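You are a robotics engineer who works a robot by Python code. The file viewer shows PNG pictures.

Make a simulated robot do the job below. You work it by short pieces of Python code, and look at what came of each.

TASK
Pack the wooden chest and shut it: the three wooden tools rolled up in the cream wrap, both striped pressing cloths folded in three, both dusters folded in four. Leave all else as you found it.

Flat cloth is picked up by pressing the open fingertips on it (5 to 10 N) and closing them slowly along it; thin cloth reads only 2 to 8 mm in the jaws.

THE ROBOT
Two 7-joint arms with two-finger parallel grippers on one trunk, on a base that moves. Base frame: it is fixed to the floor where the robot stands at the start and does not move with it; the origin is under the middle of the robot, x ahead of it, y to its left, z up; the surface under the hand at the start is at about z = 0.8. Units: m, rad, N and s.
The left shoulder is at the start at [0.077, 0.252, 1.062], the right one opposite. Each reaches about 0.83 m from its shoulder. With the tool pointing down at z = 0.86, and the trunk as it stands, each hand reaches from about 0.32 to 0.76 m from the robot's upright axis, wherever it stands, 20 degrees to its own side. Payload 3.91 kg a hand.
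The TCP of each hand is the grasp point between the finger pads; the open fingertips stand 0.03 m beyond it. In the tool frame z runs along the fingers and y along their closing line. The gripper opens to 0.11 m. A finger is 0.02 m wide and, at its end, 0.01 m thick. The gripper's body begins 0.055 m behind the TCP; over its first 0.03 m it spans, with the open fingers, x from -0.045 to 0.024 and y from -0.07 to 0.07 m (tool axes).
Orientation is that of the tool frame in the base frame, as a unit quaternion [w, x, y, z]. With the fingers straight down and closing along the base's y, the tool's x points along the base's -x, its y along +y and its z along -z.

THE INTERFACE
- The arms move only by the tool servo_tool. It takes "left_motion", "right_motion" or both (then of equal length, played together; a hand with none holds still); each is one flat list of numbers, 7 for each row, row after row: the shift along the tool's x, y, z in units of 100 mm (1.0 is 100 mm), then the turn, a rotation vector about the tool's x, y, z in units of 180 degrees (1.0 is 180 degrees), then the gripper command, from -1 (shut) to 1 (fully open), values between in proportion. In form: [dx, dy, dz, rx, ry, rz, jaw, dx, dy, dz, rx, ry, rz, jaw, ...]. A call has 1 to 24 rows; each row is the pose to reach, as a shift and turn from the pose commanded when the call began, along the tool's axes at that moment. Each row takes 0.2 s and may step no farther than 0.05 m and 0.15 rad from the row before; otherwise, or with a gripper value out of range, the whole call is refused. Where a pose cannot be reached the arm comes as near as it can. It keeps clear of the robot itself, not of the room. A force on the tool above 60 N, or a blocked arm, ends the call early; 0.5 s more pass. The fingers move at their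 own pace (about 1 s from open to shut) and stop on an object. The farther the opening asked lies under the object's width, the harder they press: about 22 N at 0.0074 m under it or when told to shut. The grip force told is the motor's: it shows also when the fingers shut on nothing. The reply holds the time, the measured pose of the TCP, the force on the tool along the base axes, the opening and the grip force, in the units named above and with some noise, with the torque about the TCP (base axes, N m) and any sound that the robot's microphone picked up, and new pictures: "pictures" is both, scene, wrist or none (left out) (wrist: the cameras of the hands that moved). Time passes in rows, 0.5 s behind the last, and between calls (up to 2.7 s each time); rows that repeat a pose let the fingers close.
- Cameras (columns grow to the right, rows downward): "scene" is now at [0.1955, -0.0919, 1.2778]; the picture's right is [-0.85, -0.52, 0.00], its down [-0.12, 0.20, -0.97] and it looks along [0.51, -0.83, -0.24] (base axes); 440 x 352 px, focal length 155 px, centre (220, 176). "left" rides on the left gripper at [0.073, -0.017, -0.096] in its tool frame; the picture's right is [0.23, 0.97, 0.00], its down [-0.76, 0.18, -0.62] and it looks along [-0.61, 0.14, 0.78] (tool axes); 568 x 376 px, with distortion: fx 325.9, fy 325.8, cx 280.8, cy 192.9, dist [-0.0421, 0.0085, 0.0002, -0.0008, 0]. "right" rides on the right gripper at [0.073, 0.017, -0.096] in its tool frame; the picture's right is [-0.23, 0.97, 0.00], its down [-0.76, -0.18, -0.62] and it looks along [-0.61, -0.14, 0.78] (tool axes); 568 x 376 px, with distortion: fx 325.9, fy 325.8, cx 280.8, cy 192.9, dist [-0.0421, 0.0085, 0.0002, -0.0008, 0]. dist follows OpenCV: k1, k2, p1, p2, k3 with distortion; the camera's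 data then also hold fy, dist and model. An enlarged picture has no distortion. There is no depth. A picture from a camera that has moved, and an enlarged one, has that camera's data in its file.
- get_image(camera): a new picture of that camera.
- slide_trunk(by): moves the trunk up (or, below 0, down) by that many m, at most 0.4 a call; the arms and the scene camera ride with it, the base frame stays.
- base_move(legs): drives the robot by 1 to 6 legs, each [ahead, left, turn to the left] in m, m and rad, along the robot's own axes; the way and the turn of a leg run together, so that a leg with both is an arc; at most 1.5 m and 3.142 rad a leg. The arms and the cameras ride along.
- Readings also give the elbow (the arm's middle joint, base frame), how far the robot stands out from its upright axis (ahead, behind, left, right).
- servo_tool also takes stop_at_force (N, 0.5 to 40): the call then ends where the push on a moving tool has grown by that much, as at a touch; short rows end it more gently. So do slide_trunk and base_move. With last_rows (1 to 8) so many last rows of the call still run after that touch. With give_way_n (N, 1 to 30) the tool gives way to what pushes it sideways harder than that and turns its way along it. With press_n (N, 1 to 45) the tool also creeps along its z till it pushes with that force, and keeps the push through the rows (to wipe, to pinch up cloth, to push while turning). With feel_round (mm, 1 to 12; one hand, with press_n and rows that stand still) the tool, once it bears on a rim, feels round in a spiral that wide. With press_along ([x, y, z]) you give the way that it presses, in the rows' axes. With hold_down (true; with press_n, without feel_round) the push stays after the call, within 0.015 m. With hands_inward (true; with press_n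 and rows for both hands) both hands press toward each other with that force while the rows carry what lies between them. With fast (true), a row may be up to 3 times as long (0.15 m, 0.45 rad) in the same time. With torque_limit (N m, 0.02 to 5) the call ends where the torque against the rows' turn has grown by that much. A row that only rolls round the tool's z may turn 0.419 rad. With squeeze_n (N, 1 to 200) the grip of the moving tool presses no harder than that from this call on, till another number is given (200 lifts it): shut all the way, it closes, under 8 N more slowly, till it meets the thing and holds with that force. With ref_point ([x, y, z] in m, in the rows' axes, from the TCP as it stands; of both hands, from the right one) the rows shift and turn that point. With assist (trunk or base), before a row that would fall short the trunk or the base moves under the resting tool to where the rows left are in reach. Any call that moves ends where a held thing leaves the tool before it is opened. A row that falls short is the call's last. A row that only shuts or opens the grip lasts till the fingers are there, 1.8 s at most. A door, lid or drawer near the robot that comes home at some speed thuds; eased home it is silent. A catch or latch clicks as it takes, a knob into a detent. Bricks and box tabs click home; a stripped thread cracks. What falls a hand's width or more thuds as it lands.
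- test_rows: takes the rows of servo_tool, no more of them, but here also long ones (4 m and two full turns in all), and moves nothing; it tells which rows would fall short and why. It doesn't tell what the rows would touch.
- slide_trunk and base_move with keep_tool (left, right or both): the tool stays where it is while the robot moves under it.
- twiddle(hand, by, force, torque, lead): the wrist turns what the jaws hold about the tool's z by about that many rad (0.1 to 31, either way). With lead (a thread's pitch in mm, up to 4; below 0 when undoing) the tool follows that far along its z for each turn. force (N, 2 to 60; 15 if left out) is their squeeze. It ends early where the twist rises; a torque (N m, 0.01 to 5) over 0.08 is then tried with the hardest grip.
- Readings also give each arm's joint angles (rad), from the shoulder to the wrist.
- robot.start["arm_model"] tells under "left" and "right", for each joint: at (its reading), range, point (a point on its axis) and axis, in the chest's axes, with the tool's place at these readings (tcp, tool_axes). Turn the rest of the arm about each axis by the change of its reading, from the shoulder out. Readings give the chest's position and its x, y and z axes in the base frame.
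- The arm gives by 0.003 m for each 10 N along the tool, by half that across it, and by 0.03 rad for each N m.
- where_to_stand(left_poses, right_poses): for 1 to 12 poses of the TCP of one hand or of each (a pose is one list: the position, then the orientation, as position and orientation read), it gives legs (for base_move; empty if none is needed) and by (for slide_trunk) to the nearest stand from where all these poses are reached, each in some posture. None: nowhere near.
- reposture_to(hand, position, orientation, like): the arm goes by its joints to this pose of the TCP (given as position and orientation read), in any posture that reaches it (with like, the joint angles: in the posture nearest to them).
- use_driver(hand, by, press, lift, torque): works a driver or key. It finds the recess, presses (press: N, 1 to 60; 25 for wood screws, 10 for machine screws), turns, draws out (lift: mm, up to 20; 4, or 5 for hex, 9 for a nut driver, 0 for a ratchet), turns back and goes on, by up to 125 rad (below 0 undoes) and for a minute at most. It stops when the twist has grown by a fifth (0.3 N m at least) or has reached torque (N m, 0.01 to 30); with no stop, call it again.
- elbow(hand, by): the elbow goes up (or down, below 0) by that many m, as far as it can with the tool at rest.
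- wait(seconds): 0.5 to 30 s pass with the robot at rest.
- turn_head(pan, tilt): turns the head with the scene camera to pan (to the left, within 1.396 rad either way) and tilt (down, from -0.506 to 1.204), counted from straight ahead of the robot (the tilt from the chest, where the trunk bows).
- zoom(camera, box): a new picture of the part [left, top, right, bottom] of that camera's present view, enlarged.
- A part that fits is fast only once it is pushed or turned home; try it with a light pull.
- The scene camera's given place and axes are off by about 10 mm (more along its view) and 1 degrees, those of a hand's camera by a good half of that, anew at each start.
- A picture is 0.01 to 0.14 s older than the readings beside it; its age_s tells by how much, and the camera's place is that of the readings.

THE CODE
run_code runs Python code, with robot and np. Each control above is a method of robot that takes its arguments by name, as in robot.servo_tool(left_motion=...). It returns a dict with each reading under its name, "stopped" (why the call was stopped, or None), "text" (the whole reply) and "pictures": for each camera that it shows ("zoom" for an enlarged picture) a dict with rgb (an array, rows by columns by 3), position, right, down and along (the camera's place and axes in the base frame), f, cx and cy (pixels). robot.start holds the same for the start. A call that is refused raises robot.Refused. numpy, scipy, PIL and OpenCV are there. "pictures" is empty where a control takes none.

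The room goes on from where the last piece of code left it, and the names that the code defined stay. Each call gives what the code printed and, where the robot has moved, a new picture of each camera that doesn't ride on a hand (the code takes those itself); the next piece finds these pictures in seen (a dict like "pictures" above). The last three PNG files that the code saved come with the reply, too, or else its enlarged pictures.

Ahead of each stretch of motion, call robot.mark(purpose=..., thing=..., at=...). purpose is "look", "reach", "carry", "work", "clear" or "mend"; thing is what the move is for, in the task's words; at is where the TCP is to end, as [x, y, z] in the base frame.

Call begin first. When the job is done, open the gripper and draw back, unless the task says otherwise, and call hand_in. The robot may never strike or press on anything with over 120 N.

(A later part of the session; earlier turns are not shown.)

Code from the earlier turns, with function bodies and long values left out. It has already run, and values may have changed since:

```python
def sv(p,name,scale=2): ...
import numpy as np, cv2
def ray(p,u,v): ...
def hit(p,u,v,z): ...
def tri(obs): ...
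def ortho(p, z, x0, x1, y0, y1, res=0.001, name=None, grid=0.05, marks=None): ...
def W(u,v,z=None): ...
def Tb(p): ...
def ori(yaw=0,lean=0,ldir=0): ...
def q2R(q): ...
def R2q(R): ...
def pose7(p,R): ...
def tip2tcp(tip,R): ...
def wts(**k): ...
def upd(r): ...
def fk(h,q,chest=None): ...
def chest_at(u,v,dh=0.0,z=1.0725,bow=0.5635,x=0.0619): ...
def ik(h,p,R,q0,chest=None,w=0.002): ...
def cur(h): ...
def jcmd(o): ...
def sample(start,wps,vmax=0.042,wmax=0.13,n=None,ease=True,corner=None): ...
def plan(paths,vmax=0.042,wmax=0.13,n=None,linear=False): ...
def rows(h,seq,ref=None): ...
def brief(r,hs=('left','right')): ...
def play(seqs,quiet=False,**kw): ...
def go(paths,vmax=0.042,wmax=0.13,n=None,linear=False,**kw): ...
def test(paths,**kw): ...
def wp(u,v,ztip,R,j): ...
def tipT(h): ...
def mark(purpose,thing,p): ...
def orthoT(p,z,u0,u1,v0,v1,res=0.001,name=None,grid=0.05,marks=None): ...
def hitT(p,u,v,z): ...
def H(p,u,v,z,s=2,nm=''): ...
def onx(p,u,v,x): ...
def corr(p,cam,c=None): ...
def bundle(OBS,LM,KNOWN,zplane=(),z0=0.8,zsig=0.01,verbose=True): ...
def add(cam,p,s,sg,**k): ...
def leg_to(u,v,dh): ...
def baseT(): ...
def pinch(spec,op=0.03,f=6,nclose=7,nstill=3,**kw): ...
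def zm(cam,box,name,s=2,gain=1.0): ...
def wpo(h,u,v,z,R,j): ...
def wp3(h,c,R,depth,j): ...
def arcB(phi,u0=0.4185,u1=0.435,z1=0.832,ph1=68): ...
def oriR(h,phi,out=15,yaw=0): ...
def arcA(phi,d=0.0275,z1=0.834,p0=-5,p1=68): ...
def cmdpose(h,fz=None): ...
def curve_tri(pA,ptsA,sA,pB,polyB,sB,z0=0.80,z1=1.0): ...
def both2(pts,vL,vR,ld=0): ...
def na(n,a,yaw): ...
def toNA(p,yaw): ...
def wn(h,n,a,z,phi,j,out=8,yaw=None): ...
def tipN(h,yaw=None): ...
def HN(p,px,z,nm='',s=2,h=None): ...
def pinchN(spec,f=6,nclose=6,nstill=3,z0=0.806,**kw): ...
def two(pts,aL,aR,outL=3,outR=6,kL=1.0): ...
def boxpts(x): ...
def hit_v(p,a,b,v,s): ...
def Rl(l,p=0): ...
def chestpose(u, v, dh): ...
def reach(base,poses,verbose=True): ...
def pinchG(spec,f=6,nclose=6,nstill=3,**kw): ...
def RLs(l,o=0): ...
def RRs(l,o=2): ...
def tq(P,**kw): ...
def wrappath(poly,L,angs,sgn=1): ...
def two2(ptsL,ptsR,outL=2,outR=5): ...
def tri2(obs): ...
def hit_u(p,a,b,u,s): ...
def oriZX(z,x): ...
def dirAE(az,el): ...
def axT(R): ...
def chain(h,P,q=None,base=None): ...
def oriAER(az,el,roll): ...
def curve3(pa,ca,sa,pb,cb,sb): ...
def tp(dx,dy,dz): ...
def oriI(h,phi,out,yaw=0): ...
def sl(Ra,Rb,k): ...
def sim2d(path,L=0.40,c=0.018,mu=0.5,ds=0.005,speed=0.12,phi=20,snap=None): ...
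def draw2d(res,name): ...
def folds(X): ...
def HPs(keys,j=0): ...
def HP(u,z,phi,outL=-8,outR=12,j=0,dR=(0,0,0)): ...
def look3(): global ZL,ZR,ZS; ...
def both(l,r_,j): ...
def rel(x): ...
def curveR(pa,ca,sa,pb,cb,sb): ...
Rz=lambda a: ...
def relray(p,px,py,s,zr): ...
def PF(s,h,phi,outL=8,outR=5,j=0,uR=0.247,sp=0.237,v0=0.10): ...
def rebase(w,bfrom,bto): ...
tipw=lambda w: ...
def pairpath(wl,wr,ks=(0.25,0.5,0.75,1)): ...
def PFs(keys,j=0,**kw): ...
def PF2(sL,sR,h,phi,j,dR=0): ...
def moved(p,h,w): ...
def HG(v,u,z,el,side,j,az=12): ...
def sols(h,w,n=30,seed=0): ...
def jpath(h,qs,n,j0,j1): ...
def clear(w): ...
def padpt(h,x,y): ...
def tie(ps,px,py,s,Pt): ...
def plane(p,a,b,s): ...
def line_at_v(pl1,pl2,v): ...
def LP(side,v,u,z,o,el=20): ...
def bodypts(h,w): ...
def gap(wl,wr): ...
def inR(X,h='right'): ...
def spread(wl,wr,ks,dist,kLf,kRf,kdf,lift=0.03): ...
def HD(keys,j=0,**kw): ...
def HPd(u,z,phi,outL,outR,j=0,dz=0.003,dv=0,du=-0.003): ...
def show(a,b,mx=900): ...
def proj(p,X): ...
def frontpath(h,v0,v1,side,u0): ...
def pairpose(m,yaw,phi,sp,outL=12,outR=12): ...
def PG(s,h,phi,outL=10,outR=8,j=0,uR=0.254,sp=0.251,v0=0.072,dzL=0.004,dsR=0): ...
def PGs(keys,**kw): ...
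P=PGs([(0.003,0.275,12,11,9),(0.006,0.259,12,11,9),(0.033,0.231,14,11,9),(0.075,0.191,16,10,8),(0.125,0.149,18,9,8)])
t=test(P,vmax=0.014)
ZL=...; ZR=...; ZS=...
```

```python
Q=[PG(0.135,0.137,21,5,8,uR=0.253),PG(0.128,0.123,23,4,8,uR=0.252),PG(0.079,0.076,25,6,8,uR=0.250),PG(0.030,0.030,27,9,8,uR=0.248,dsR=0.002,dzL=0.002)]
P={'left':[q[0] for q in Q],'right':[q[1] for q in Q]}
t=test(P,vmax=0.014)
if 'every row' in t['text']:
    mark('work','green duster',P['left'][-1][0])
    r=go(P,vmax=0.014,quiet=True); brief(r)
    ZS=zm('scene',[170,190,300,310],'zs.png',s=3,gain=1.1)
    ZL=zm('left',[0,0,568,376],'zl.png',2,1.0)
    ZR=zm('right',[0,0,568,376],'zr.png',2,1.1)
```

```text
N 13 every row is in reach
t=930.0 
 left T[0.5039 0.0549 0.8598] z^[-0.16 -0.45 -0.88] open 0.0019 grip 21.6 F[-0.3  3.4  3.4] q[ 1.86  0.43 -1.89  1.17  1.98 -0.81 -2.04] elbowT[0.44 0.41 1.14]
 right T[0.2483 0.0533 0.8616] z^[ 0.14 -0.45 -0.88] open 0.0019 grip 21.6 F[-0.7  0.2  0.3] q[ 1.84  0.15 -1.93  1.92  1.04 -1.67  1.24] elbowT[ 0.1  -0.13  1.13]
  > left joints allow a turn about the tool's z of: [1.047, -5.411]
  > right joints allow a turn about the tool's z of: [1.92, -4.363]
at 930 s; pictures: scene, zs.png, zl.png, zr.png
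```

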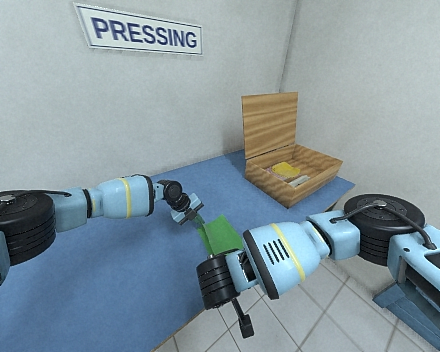

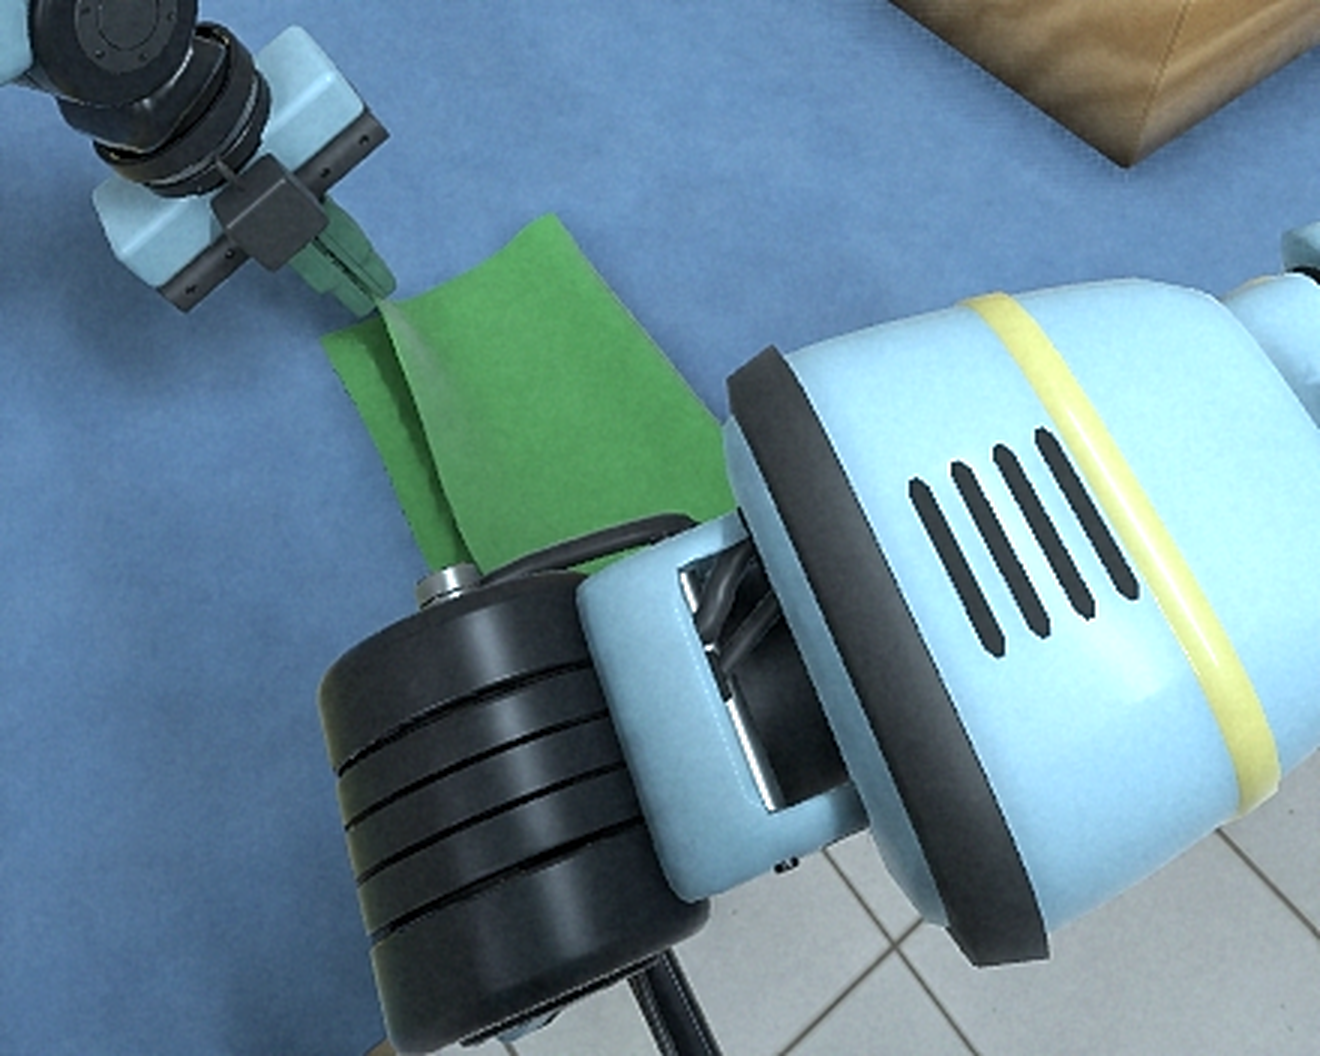

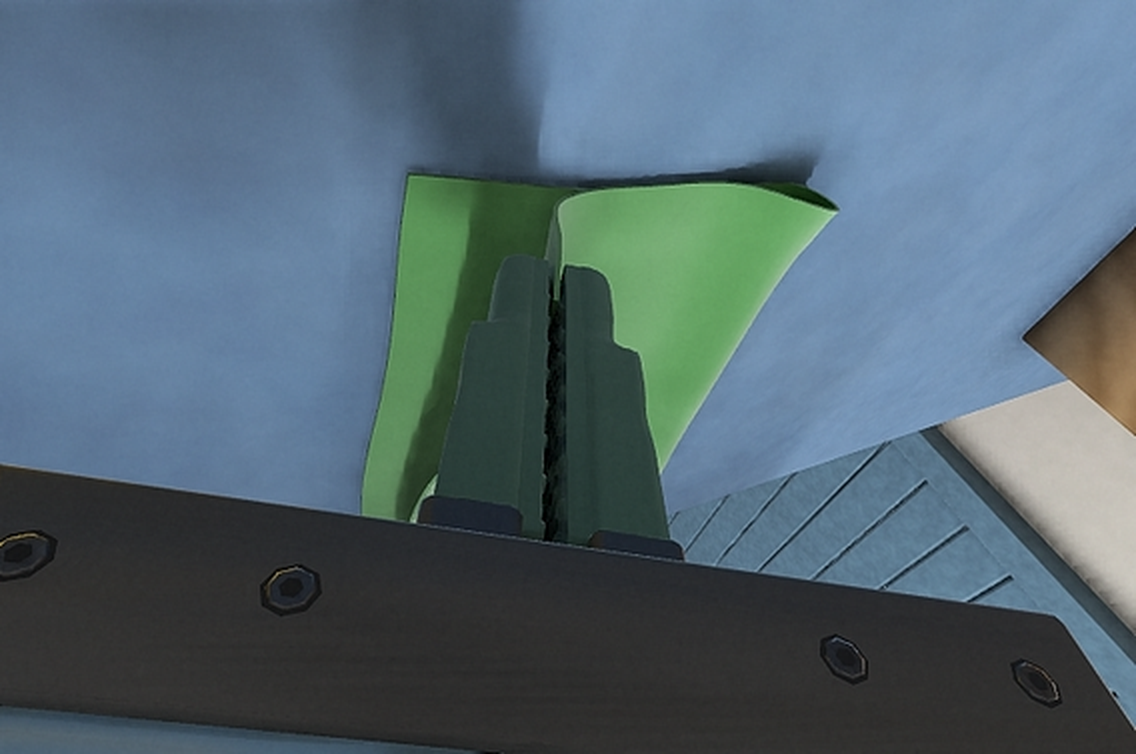

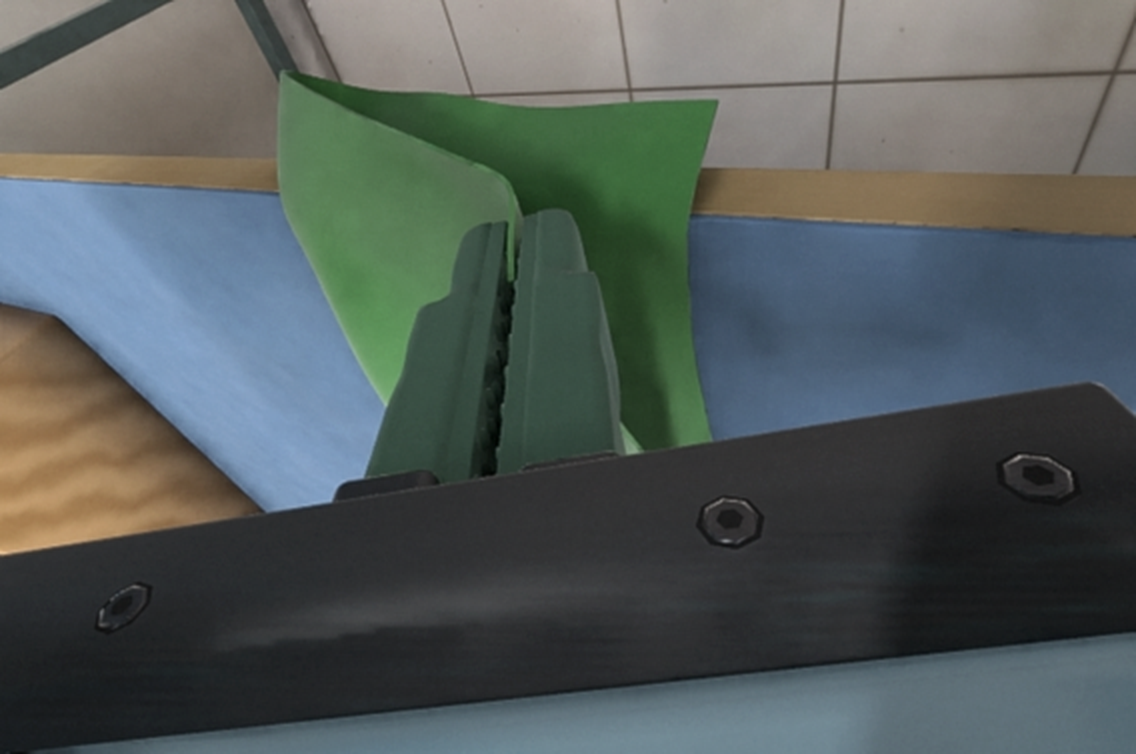

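```python
for nm,px,z in [('hem c',(408,174),0.801),('fold',(836,207),0.812),('side',(700,182),0.803)]: H(ZL,px[0],px[1],z,2,'L '+nm)
for nm,px,z in [('hem at edge',(691,217),0.806),('hem c',(718,100),0.792),('fold c',(284,72),0.792),('fold at edge',(280,195),0.81),('side',(540,107),0.792),('edge',(900,225),0.804)]: H(ZR,px[0],px[1],z,2,'R '+nm)
print(tipT('left'),tipT('right')); ZRa=ZR
```

```text
L hem c [0.5118 0.0649 0.801 ]
L fold [ 0.5022 -0.0707  0.812 ]
L side [ 0.5077 -0.0191  0.803 ]
R hem at edge [0.2601 0.066  0.806 ]
R hem c [0.2397 0.0693 0.792 ]
R fold c [ 0.2279 -0.0576  0.792 ]
R fold at edge [ 0.2575 -0.0654  0.81  ]
R side [0.2403 0.0247 0.792 ]
R edge [0.2607 0.1088 0.804 ]
[0.49914124 0.04143397 0.83341099] [0.25240664 0.03969821 0.83515596]
at 930 s; pictures: none, as the robot has not moved
```

```python
kk=dict(uR=0.2445,sp=0.2535,dzL=0.0,dsR=0.002)
S=[PG(0.022,0.019,29,9,8,**kk),PG(0.018,0.010,30,9,8,**kk)]
r=play({'left':[s[0] for s in S],'right':[s[1] for s in S]},quiet=True); brief(r)
S=[PG(0.016,0.011,30,9,8,0.008,**kk),PG(0.012,0.013,30,9,8,0.016,**kk),PG(0.001,0.019,30,9,8,0.018,**kk),PG(-0.014,0.04,30,9,8,0.02,**kk),PG(-0.025,0.075,30,9,8,0.022,**kk)]
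mark('clear','green duster',S[-1][0][0])
r=play({'left':[s[0] for s in S],'right':[s[1] for s in S]},quiet=True); brief(r)
ZL=zm('left',[0,0,568,376],'zl.png',2,1.0)
ZR=zm('right',[0,0,568,376],'zr.png',2,1.1)
```

```text
t=931.4 
 left T[0.5031 0.069  0.8377] z^[-0.16 -0.5  -0.85] open 0.0019 grip 21.8 F[-0.3  3.1  4.5] q[ 1.8   0.48 -1.87  1.22  1.96 -0.73 -2.08] elbowT[0.44 0.43 1.12]
 right T[0.2456 0.0671 0.8402] z^[ 0.14 -0.49 -0.86] open 0.0019 grip 21.8 F[-0.2 -0.3 -0.2] q[ 1.8   0.08 -1.97  1.87  1.   -1.7   1.27] elbowT[ 0.11 -0.11  1.11]
  > left joints allow a turn about the tool's z of: [0.873, -5.411]
  > right joints allow a turn about the tool's z of: [1.92, -4.363]
t=933.6 
 left T[0.5016 0.1119 0.9018] z^[-0.15 -0.49 -0.86] open 0.0219 grip 0.0 F[-0.6  3.4  3.6] q[ 1.96  0.65 -1.92  1.47  1.95 -0.76 -1.97] elbowT[0.45 0.49 1.17]
 right T[0.245  0.1103 0.9055] z^[ 0.14 -0.5  -0.86] open 0.0219 grip 0.1 F[-0.9 -0.8 -0.7] q[ 1.95 -0.04 -1.91  1.92  1.21 -1.75  1.36] elbowT[ 0.14 -0.08  1.17]
  > left joints allow a turn about the tool's z of: [1.047, -5.411]
  > right joints allow a turn about the tool's z of: [1.745, -4.363]
at 934 s; pictures: scene, zl.png, zr.png
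```

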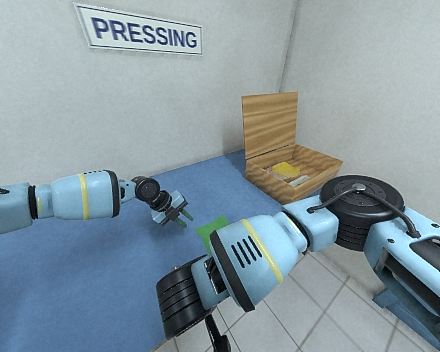

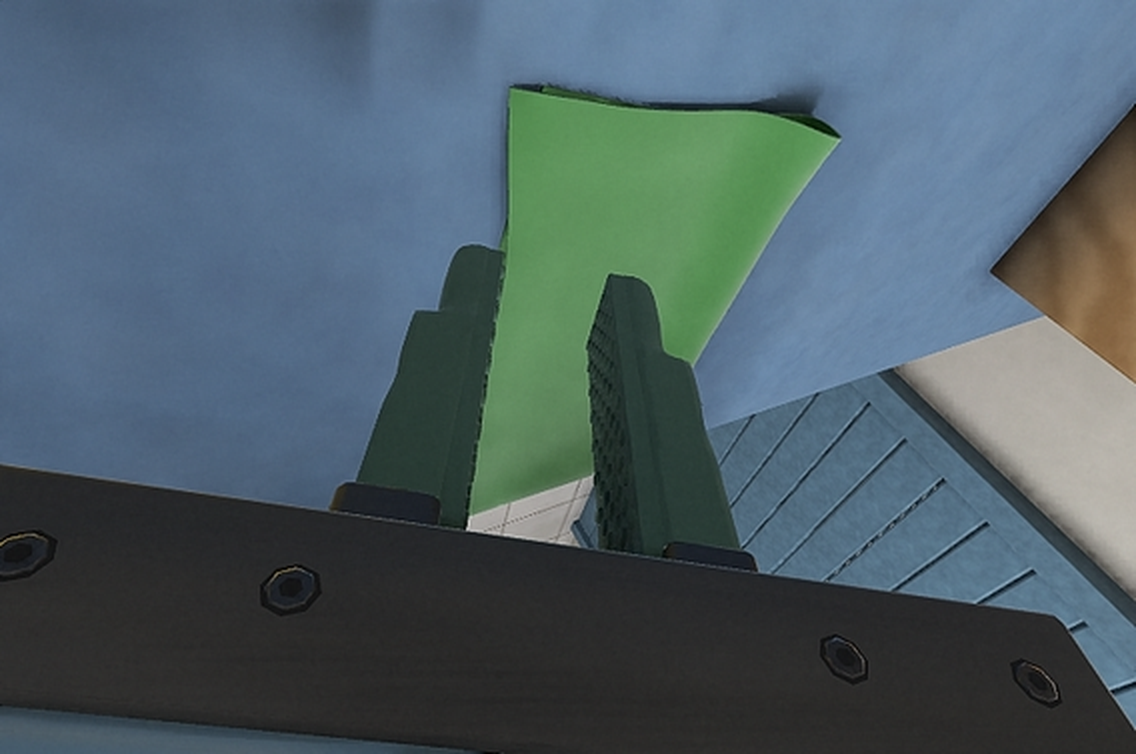

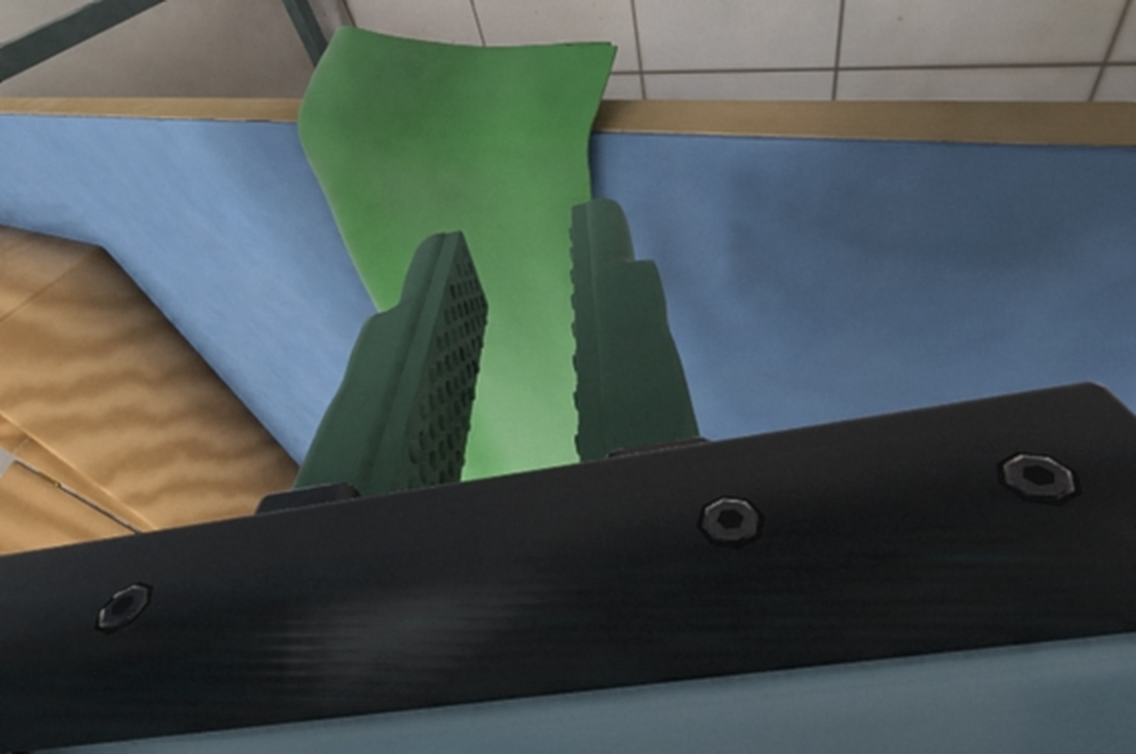

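```python
ZRp=ZRa; print('hem c',*tri2([(ZRa,718,100,2),(ZR,616,45,2)])); print('fold c',*tri2([(ZRa,284,72,2),(ZR,343,27,2)]))
lg=leg_to(-0.32,0.0,0); print(lg)
mark('reach','green duster',W(0.22,0.055,0.79))
r=upd(robot.base_move(legs=[lg])); print(r['stopped'],baseT()); brief(r); print(tipT('left'),tipT('right'))
ch=chestpose(*baseT()[0],baseT()[1])
ZS=zm('scene',[160,170,290,290],'zs.png',s=3,gain=1.1)
```

```text
hem c [0.2528 0.0609 0.7626] [0.0008, 0.0008]
fold c [0.1683 0.1582 0.9617] [0.0071, 0.0071]
[-0.15476556865888189, -0.37774811097395017, 0.588231087044584]
None (array([-0.317,  0.007]), 0.0)
t=937.5 
 left T[0.2686 0.1543 0.9015] z^[ 0.15 -0.5  -0.86] open 0.0219 grip 0.0 F[-2.3  2.5  3.6] q[ 1.96  0.65 -1.92  1.47  1.95 -0.76 -1.97] elbowT[0.02 0.44 1.17]
 right T[0.0567 0.0107 0.9056] z^[ 0.39 -0.34 -0.86] open 0.0219 grip 0.1 F[-0.5 -0.4 -0.2] q[ 1.95 -0.04 -1.91  1.92  1.21 -1.75  1.36] elbowT[ 0.07 -0.2   1.17]
[0.27311743 0.13945241 0.87583123] [6.84970434e-02 6.04276238e-04 8.79935565e-01]
at 937 s; pictures: scene, zs.png
```

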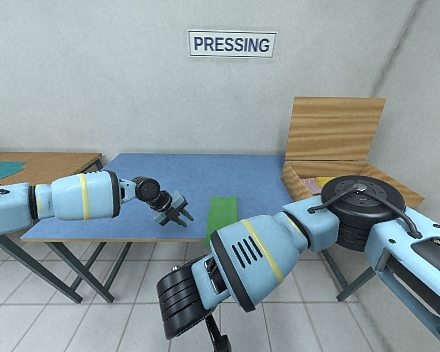

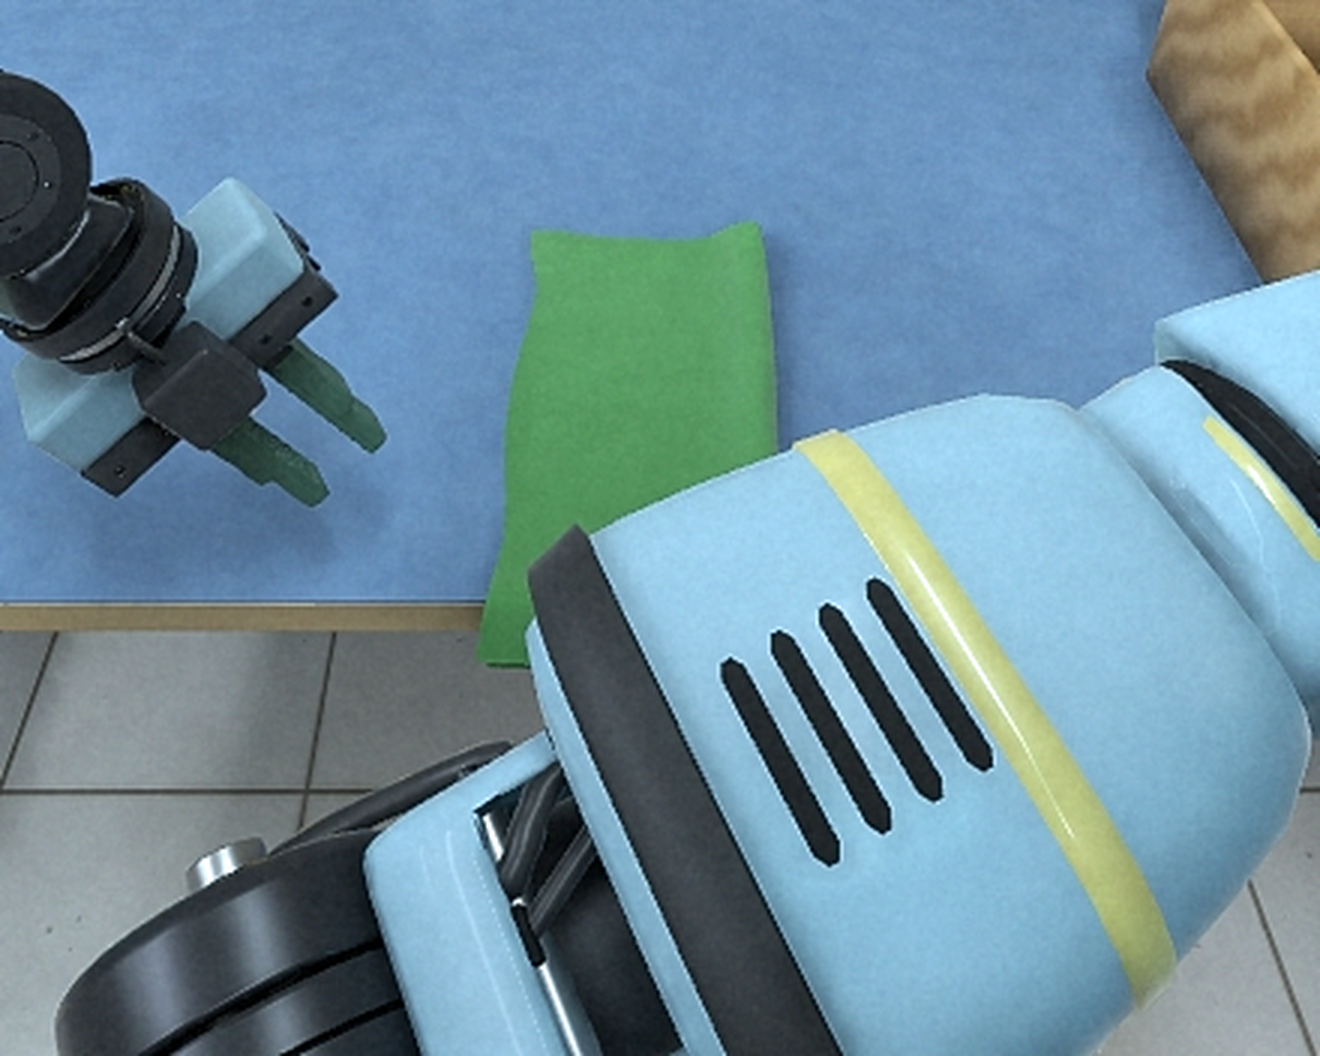

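```python
H(ZS,480,664,0.782,3,'open c');H(ZS,485,602,0.801,3,'edge')
wL=HG(0.060,0.203,0.772,22,1,0.045); wR=HG(-0.052,0.203,0.765,26,-1,0.05)
PL_=[wp(0.262,0.125,0.885,oriR('left',33,11,-38),0.025),wp(0.245,0.105,0.885,oriR('left',42,12,-18),0.03),wp(0.22,0.085,0.865,oriR('left',63,12,-4),0.035),wp(0.20,0.068,0.82,oriR('left',88,12,0),0.04),wL]
tr=tipT('right'); Rc=cur('right')[1]
PR_=[wp(*(tr+(tipw(wR)-tr)*k+np.array([0,-0.05,0])*np.sin(np.pi*k)),sl(Rc,wR[1],k),0.022+0.028*k) for k in (0.2,0.4,0.6,0.8,1)]
for a,b in zip(PL_,PR_): print(gap(a,b),round(clear(a),3),round(clear(b),3))
chain('left',PL_);chain('right',PR_)
P={'left':PL_,'right':PR_}; t=test(P,wmax=0.12,vmax=0.03)
```

```text
open c [0.2387 0.0797 0.782 ]
edge [0.2571 0.0783 0.801 ]
0.167 0.066 0.15
0.137 0.062 0.128
0.093 0.056 0.109
0.064 0.059 0.078
0.046 0.044 0.042
left [ 2.01  0.69 -1.99  1.68  1.59 -0.58 -1.32] 0.0 elb [0.01 0.45 1.18] wr [0.2  0.23 1.07]
left [ 1.72  0.75 -1.69  1.94  0.73 -0.8  -0.46] 0.0 elb [-0.01  0.47  1.11] wr [0.12 0.19 1.04]
left [ 1.36  0.66 -1.61  2.06 -0.16 -1.13  0.03] 0.0 elb [-0.03  0.44  1.02] wr [0.03 0.14 0.96]
left [ 1.17  0.5  -1.79  1.76 -0.91 -1.31  0.37] 0.0 elb [-0.05  0.39  0.96] wr [-0.02  0.11  0.83]
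left [ 1.07  0.21 -1.93  1.09 -1.31 -1.55  0.84] 0.0 elb [-0.06  0.3   0.92] wr [0.   0.1  0.69]
right [ 1.97 -0.07 -2.16  2.01  0.92 -1.8   1.44] 0.0 elb [ 0.07 -0.2   1.17] wr [-0.05  0.04  1.  ]
right [ 1.93 -0.16 -2.46  1.98  0.64 -1.88  1.54] 0.0 elb [ 0.06 -0.17  1.15] wr [-0.07 -0.    0.92]
right [ 1.72 -0.07 -2.57  1.81  0.14 -2.01  1.33] 0.0087 elb [ 0.05 -0.21  1.08] wr [-0.06 -0.04  0.84]
right [ 1.47  0.03 -2.55  1.47 -0.42 -2.01  1.08] 0.0 elb [ 0.02 -0.24  1.  ] wr [-0.04 -0.07  0.75]
right [ 1.27 -0.02 -2.56  0.94 -0.74 -1.87  1.1 ] 0.0 elb [-0.02 -0.22  0.95] wr [ 0.01 -0.09  0.67]
N 17 right hand would fall short: row 10, 11, 12, 13, 14, 15, 16 (row 10: joint 3, 6 at its end (1 is at the shoulder); short by 0.011 m and 0.122 rad; another posture of the arm reaches the last pose; with assist the robot looks for a place from which the rows are in reach)
at 937 s; pictures: scene
```

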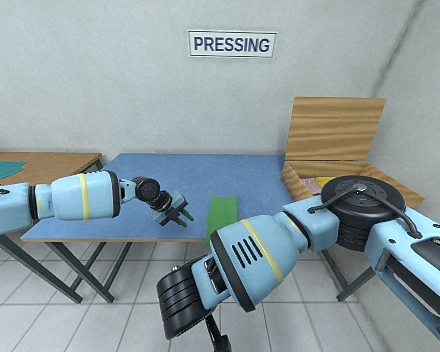

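```python
PR_=[wp(0.13,-0.05,0.885,oriR('right',32,10,-34),0.026),wp(0.19,-0.085,0.885,oriR('right',43,13,-10),0.03),wp(0.21,-0.085,0.86,oriR('right',64,15,0),0.036),wp(0.20,-0.068,0.815,oriR('right',89,14,0),0.044),wR]
for a,b in zip(PL_,PR_): print(gap(a,b),round(clear(a),3),round(clear(b),3))
chain('right',PR_)
P={'left':PL_,'right':PR_}; t=test(P,wmax=0.12,vmax=0.03)
if 'every row' in t['text']:
    r=go(P,wmax=0.12,vmax=0.03)
    ZS=zm('scene',[175,205,275,285],'zs.png',s=3,gain=1.1)
    ZL=zm('left',(150,0,420,220),'zl.png',2)
    ZR=zm('right',(140,0,410,220),'zr.png',2,1.3)
```

```text
0.161 0.066 0.105
0.149 0.062 0.095
0.126 0.056 0.065
0.087 0.059 0.059
0.046 0.044 0.042
right [ 2.08  0.21 -2.04  2.09  0.96 -1.48  0.98] 0.0 elb [ 0.07 -0.29  1.2 ] wr [ 0.01 -0.02  1.07]
right [ 2.16  0.41 -2.27  2.15  0.5  -1.15  0.7 ] 0.0 elb [ 0.05 -0.36  1.22] wr [ 0.04 -0.11  1.04]
right [ 1.99  0.42 -2.42  2.08 -0.15 -1.26  0.79] 0.0 elb [ 0.05 -0.36  1.17] wr [ 0.02 -0.14  0.95]
right [ 1.67  0.23 -2.51  1.76 -0.55 -1.68  0.86] 0.0 elb [ 0.04 -0.3   1.06] wr [-0.01 -0.12  0.82]
right [ 1.27 -0.02 -2.56  0.94 -0.74 -1.87  1.1 ] 0.0 elb [-0.02 -0.22  0.95] wr [ 0.01 -0.09  0.67]
N 19 every row is in reach
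t=942.7 
 left T[0.1755 0.0657 0.7613] z^[ 0.91 -0.19  0.37] open 0.0446 grip 0.0 F[-0.8 -0.8  1.5] q[ 1.09  0.21 -1.97  1.1  -1.27 -1.58  0.85] elbowT[-0.06  0.3   0.92]
 right T[ 0.1766 -0.0581  0.7517] z^[0.88 0.19 0.44] open 0.0503 grip 0.0 F[-0.8  0.1  0.5] q[ 1.12  0.12 -2.14  0.94 -1.18 -1.69  0.97] elbowT[-0.05 -0.26  0.92]
  > left joints allow a turn about the tool's z of: [4.014, -2.094]
  > right joints allow a turn about the tool's z of: [1.92, -4.014]
 rows 19 err 0.0006
at 943 s; pictures: scene, zs.png, zl.png, zr.png
```

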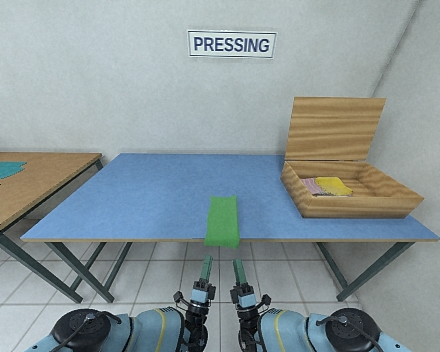

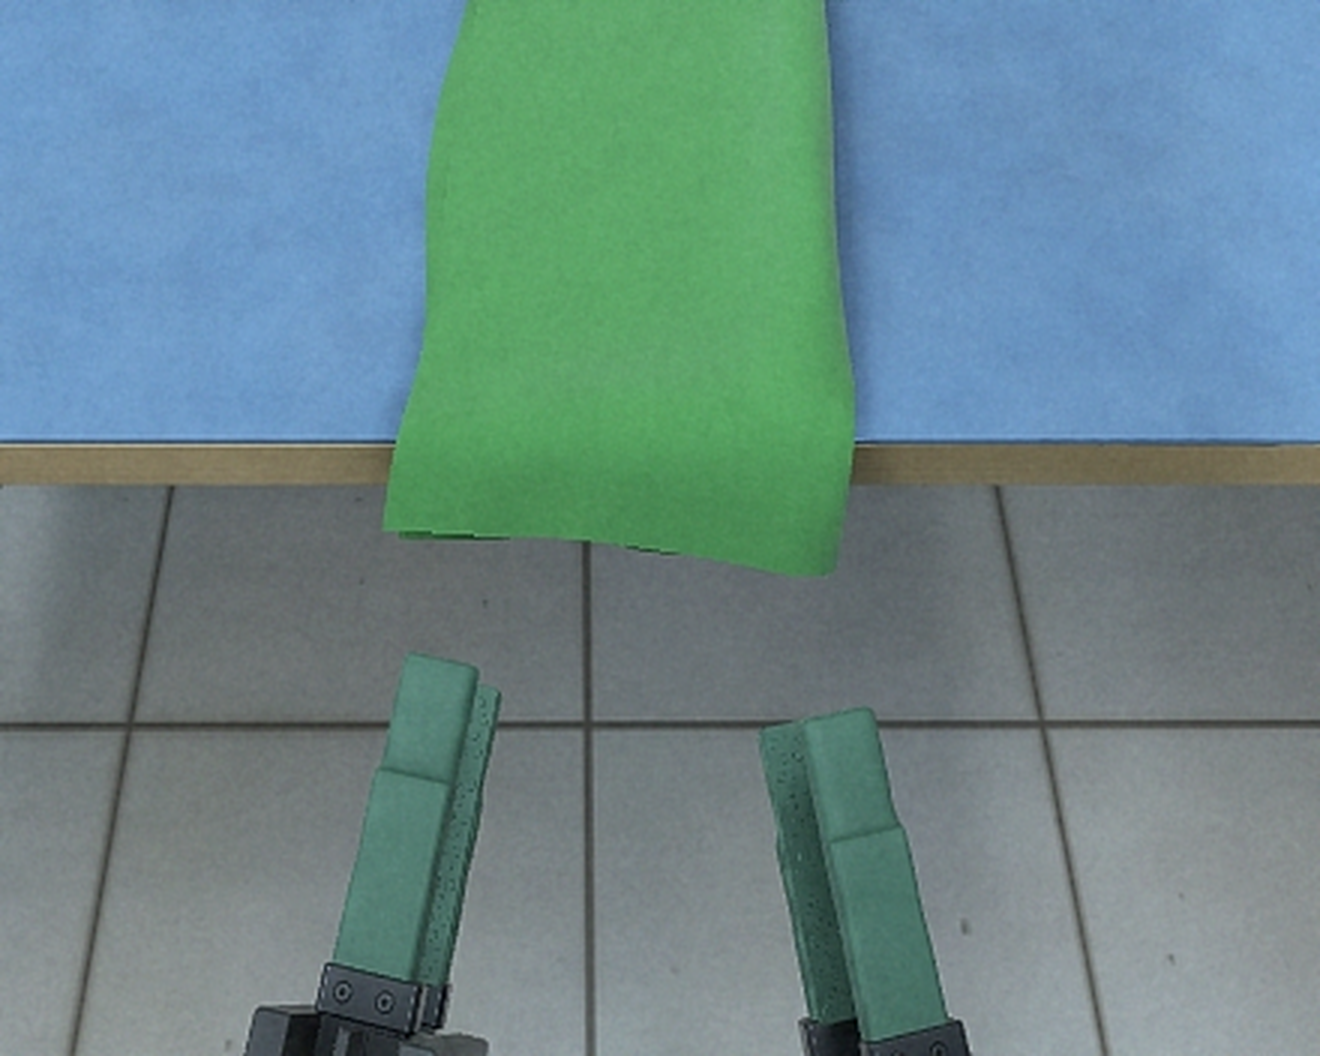

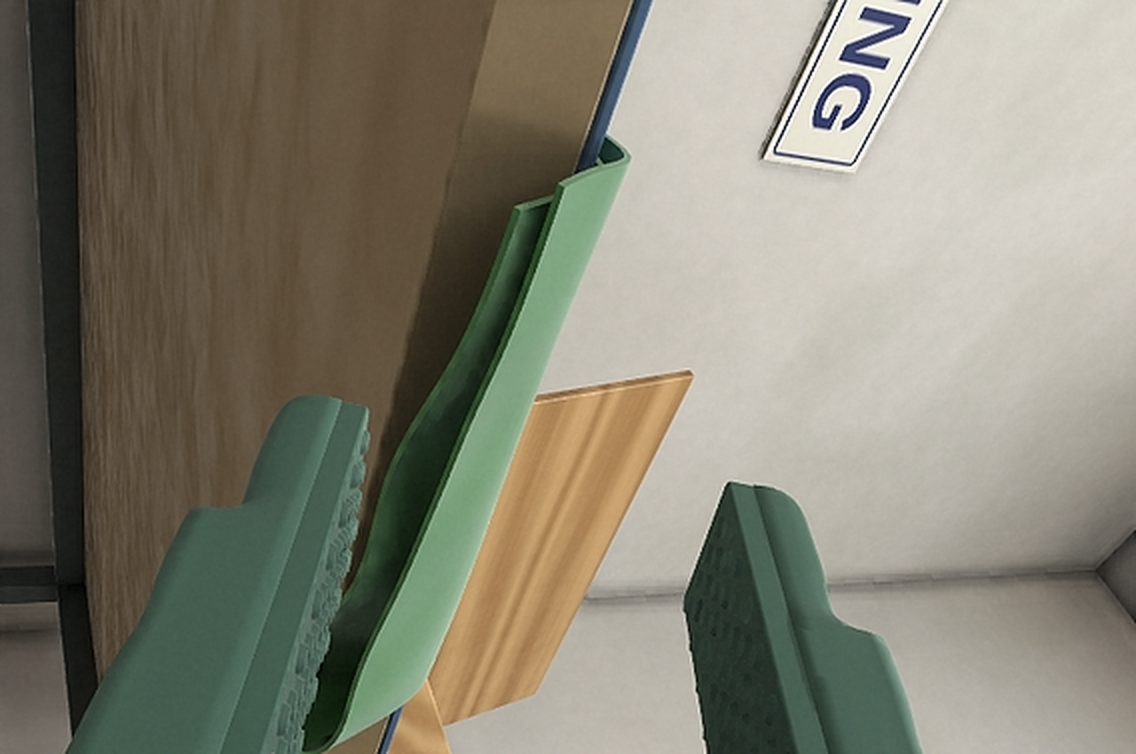

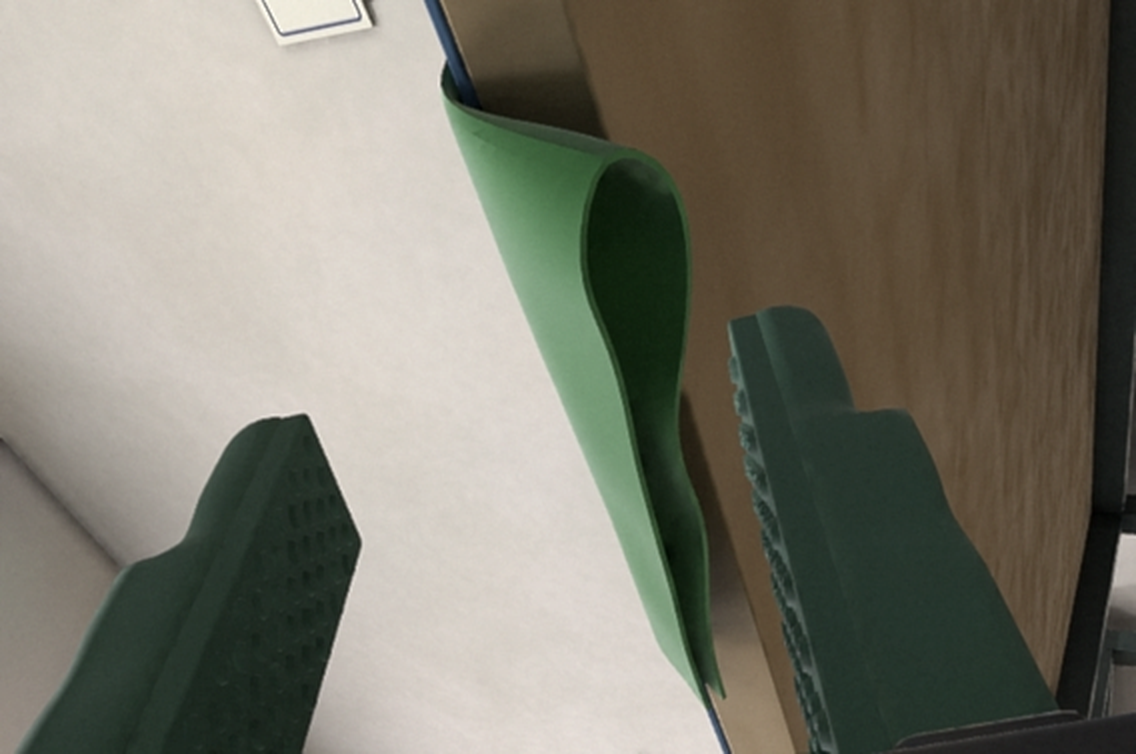

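```python
print(tipT('left'),tipT('right'))
SL_=tie(ZS,499,691,3,padpt('left',-0.009,-0.0223)); SR_=tie(ZS,761,733,3,padpt('right',-0.009,0.025))
print('top c',tri2([(SL_,384,529,3),(ZL,560,184,2)]),'bot c',tri2([(SL_,399,538,3),(ZL,516,206,2)]))
eS=((30,441),(1300,441)); eS2=((30,485),(1300,485))
print('L edge',line_at_v(plane(SL_,*eS,3),plane(ZL,(652,0),(606,135),2),0.08))
print('R edge',line_at_v(plane(SR_,*eS,3),plane(ZR,(425,0),(447,62),2),-0.07))
print('R low',line_at_v(plane(SR_,*eS2,3),plane(ZR,(562,0),(607,140),2),-0.07))
print('top layer edge'); curve3(ZR,[(635,152),(600,170),(585,230),(600,320),(625,400),(650,530)],2,SR_,[(836,568),(825,575),(790,574),(740,566),(680,553),(600,540),(500,534)],3)
print('bottom layer edge (v assumed)')
for v in (-0.06,-0.05,-0.04): print(hit_v(ZR,680,200,v,2),hit_v(ZR,690,260,v,2))
print('bot',tri2([(SR_,650,552,3),(ZR,685,460,2)]))
curve3(ZL,[(480,290),(440,380),(400,450),(375,520)],2,SL_,[(399,538),(450,539),(500,538),(580,540),(630,548),(680,556)],3)
print('side'); curve3(ZR,[(600,138),(540,122),(480,108),(445,90)],2,SR_,[(836,568),(845,510),(855,440),(853,380)],3)
```

```text
[0.20270421 0.05996754 0.77249257] [ 0.20299276 -0.05242632  0.76485863]
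delta [0.0008 0.004  0.0006]
delta [ 0.0077 -0.0085  0.0047]
top c (array([0.2413, 0.0842, 0.7809]), [0.0011, 0.0011]) bot c (array([0.2417, 0.08  , 0.7757]), [0.0011, 0.0011])
L edge [0.2614 0.08   0.7962]
R edge [ 0.2681 -0.07    0.8044]
R low [ 0.2682 -0.07    0.7815]
top layer edge
   (array([ 0.2491, -0.0643,  0.7668]), [0.0, 0.0])
   (array([ 0.2465, -0.0637,  0.7712]), [0.0, 0.0])
   (array([ 0.2429, -0.0571,  0.7744]), [0.0, 0.0])
   (array([ 0.2426, -0.0422,  0.7769]), [0.0, 0.0])
   (array([ 0.2446, -0.0251,  0.7789]), [0.0, 0.0])
   (array([0.2466, 0.0086, 0.785 ]), [0.0001, 0.0001])
bottom layer edge (v assumed)
[ 0.2435 -0.06    0.7592] [ 0.2298 -0.06    0.753 ]
[ 0.2607 -0.05    0.768 ] [ 0.245  -0.05    0.7609]
[ 0.2778 -0.04    0.7768] [ 0.2602 -0.04    0.7689]
bot (array([ 0.2492, -0.0077,  0.7744]), [0.0001, 0.0001])
   (array([0.243 , 0.0644, 0.7744]), [0.0, 0.0])
   (array([0.2445, 0.0465, 0.7727]), [0.0001, 0.0001])
   (array([0.2462, 0.03  , 0.7696]), [0.0001, 0.0001])
   (array([0.2454, 0.0139, 0.7679]), [0.0, 0.0])
side
   (array([ 0.2515, -0.0655,  0.7727]), [0.0, 0.0])
   (array([ 0.2559, -0.0666,  0.7839]), [0.0, 0.0])
   (array([ 0.2605, -0.0677,  0.7962]), [0.0, 0.0])
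   (array([ 0.2657, -0.0688,  0.8049]), [0.0, 0.0])
at 943 s; pictures: none, as the robot has not moved
```

```python
vl,vr=0.068,-0.053
SLq=[(0.228,0.754,0.045,24),(0.243,0.761,0.045,26),(0.253,0.769,0.043,26),(0.254,0.779,0.040,26),(0.2535,0.783,0.038,25),(0.252,0.789,0.034,22),(0.252,0.794,0.03,20),(0.2525,0.798,0.026,18)]
SRq=[(0.232,0.744,0.05,34),(0.255,0.754,0.048,42),(0.262,0.765,0.046,42),(0.2615,0.774,0.044,42),(0.255,0.779,0.042,38),(0.2505,0.786,0.04,31),(0.248,0.795,0.036,25),(0.2475,0.801,0.032,20)]
P={'left':[LP(1,vl,*s) for s in SLq],'right':[LP(-1,vr,*s) for s in SRq]}
print([gap(a,b) for a,b in zip(P['left'],P['right'])]); chain('right',P['right'][1:4])
t=test(P,vmax=0.008,wmax=0.08)
if 'every row' in t['text']:
    mark('reach','green duster',P['left'][-1][0])
    r=go(P,vmax=0.008,wmax=0.08)
    ZS=zm('scene',[175,205,275,285],'zs.png',s=3,gain=1.1)
    ZL=zm('left',(170,30,390,220),'zl.png',2)
    ZR=zm('right',(160,10,380,200),'zr.png',2,1.3)
```

```text
[np.float64(0.052), np.float64(0.053), np.float64(0.052), np.float64(0.052), np.float64(0.051), np.float64(0.053), np.float64(0.055), np.float64(0.057)]
right [ 0.99 -0.16 -2.14  0.19 -1.2  -1.68  1.35] 0.0205 elb [-0.09 -0.17  0.9 ] wr [ 0.06 -0.09  0.65]
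right [ 1.01 -0.17 -2.14  0.19 -1.2  -1.68  1.36] 0.0173 elb [-0.09 -0.17  0.91] wr [ 0.07 -0.09  0.65]
right [ 1.02 -0.17 -2.14  0.19 -1.2  -1.69  1.35] 0.0125 elb [-0.09 -0.17  0.91] wr [ 0.08 -0.09  0.66]
N 14 right hand would fall short: row 4, 5, 6, 7, 8, 9 (row 4: the arm is stretched; short by 0.007 m and 0.035 rad; another posture of the arm reaches the last pose; with assist the robot looks for a place from which the rows are in reach)
at 943 s; pictures: scene
```

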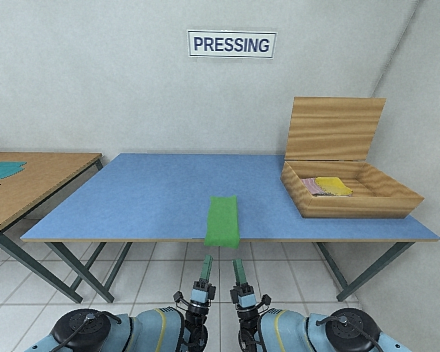

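```python
SRq=[(0.232,0.746,0.05,29),(0.254,0.755,0.048,31),(0.2615,0.763,0.046,32),(0.262,0.7705,0.044,33),(0.2555,0.7768,0.042,32),(0.25,0.7845,0.04,28),(0.2475,0.794,0.036,24),(0.2475,0.801,0.032,20)]
P={'left':[LP(1,vl,*s) for s in SLq],'right':[LP(-1,vr,*s) for s in SRq]}
chain('right',P['right'][1:4])
t=test(P,vmax=0.008,wmax=0.08)
if 'every row' in t['text']:
    mark('reach','green duster',P['left'][-1][0])
    r=go(P,vmax=0.007,wmax=0.08)
    ZS=zm('scene',[175,205,275,285],'zs.png',s=3,gain=1.1)
    ZL=zm('left',(170,30,390,220),'zl.png',2)
    ZR=zm('right',(160,10,380,200),'zr.png',2,1.3)
```

```text
right [ 1.1   0.01 -2.12  0.62 -1.18 -1.65  1.14] 0.0 elb [-0.06 -0.22  0.92] wr [ 0.06 -0.09  0.66]
right [ 1.11 -0.01 -2.12  0.59 -1.18 -1.64  1.16] 0.0 elb [-0.06 -0.22  0.92] wr [ 0.07 -0.09  0.67]
right [ 1.12 -0.   -2.12  0.61 -1.19 -1.66  1.15] 0.0 elb [-0.05 -0.22  0.92] wr [ 0.07 -0.09  0.67]
N 13 every row is in reach
t=946.2 
 left T[0.2211 0.0739 0.8008] z^[ 0.93 -0.2   0.31] open 0.0262 grip 0.1 F[-0.9 -0.9  1.4] q[ 1.22  0.29 -1.94  1.25 -1.18 -1.46  0.78] elbowT[-0.03  0.33  0.95]
 right T[ 0.2134 -0.0592  0.8057] z^[0.92 0.19 0.34] open 0.0323 grip 0.1 F[-1.   0.2  0.4] q[ 1.28  0.26 -2.08  1.26 -1.1  -1.56  0.8 ] elbowT[-0.02 -0.31  0.96]
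  > left joints allow a turn about the tool's z of: [4.014, -2.269]
  > right joints allow a turn about the tool's z of: [2.269, -4.014]
 rows 15 err 0.0011
at 946 s; pictures: scene, zs.png, zl.png, zr.png
```

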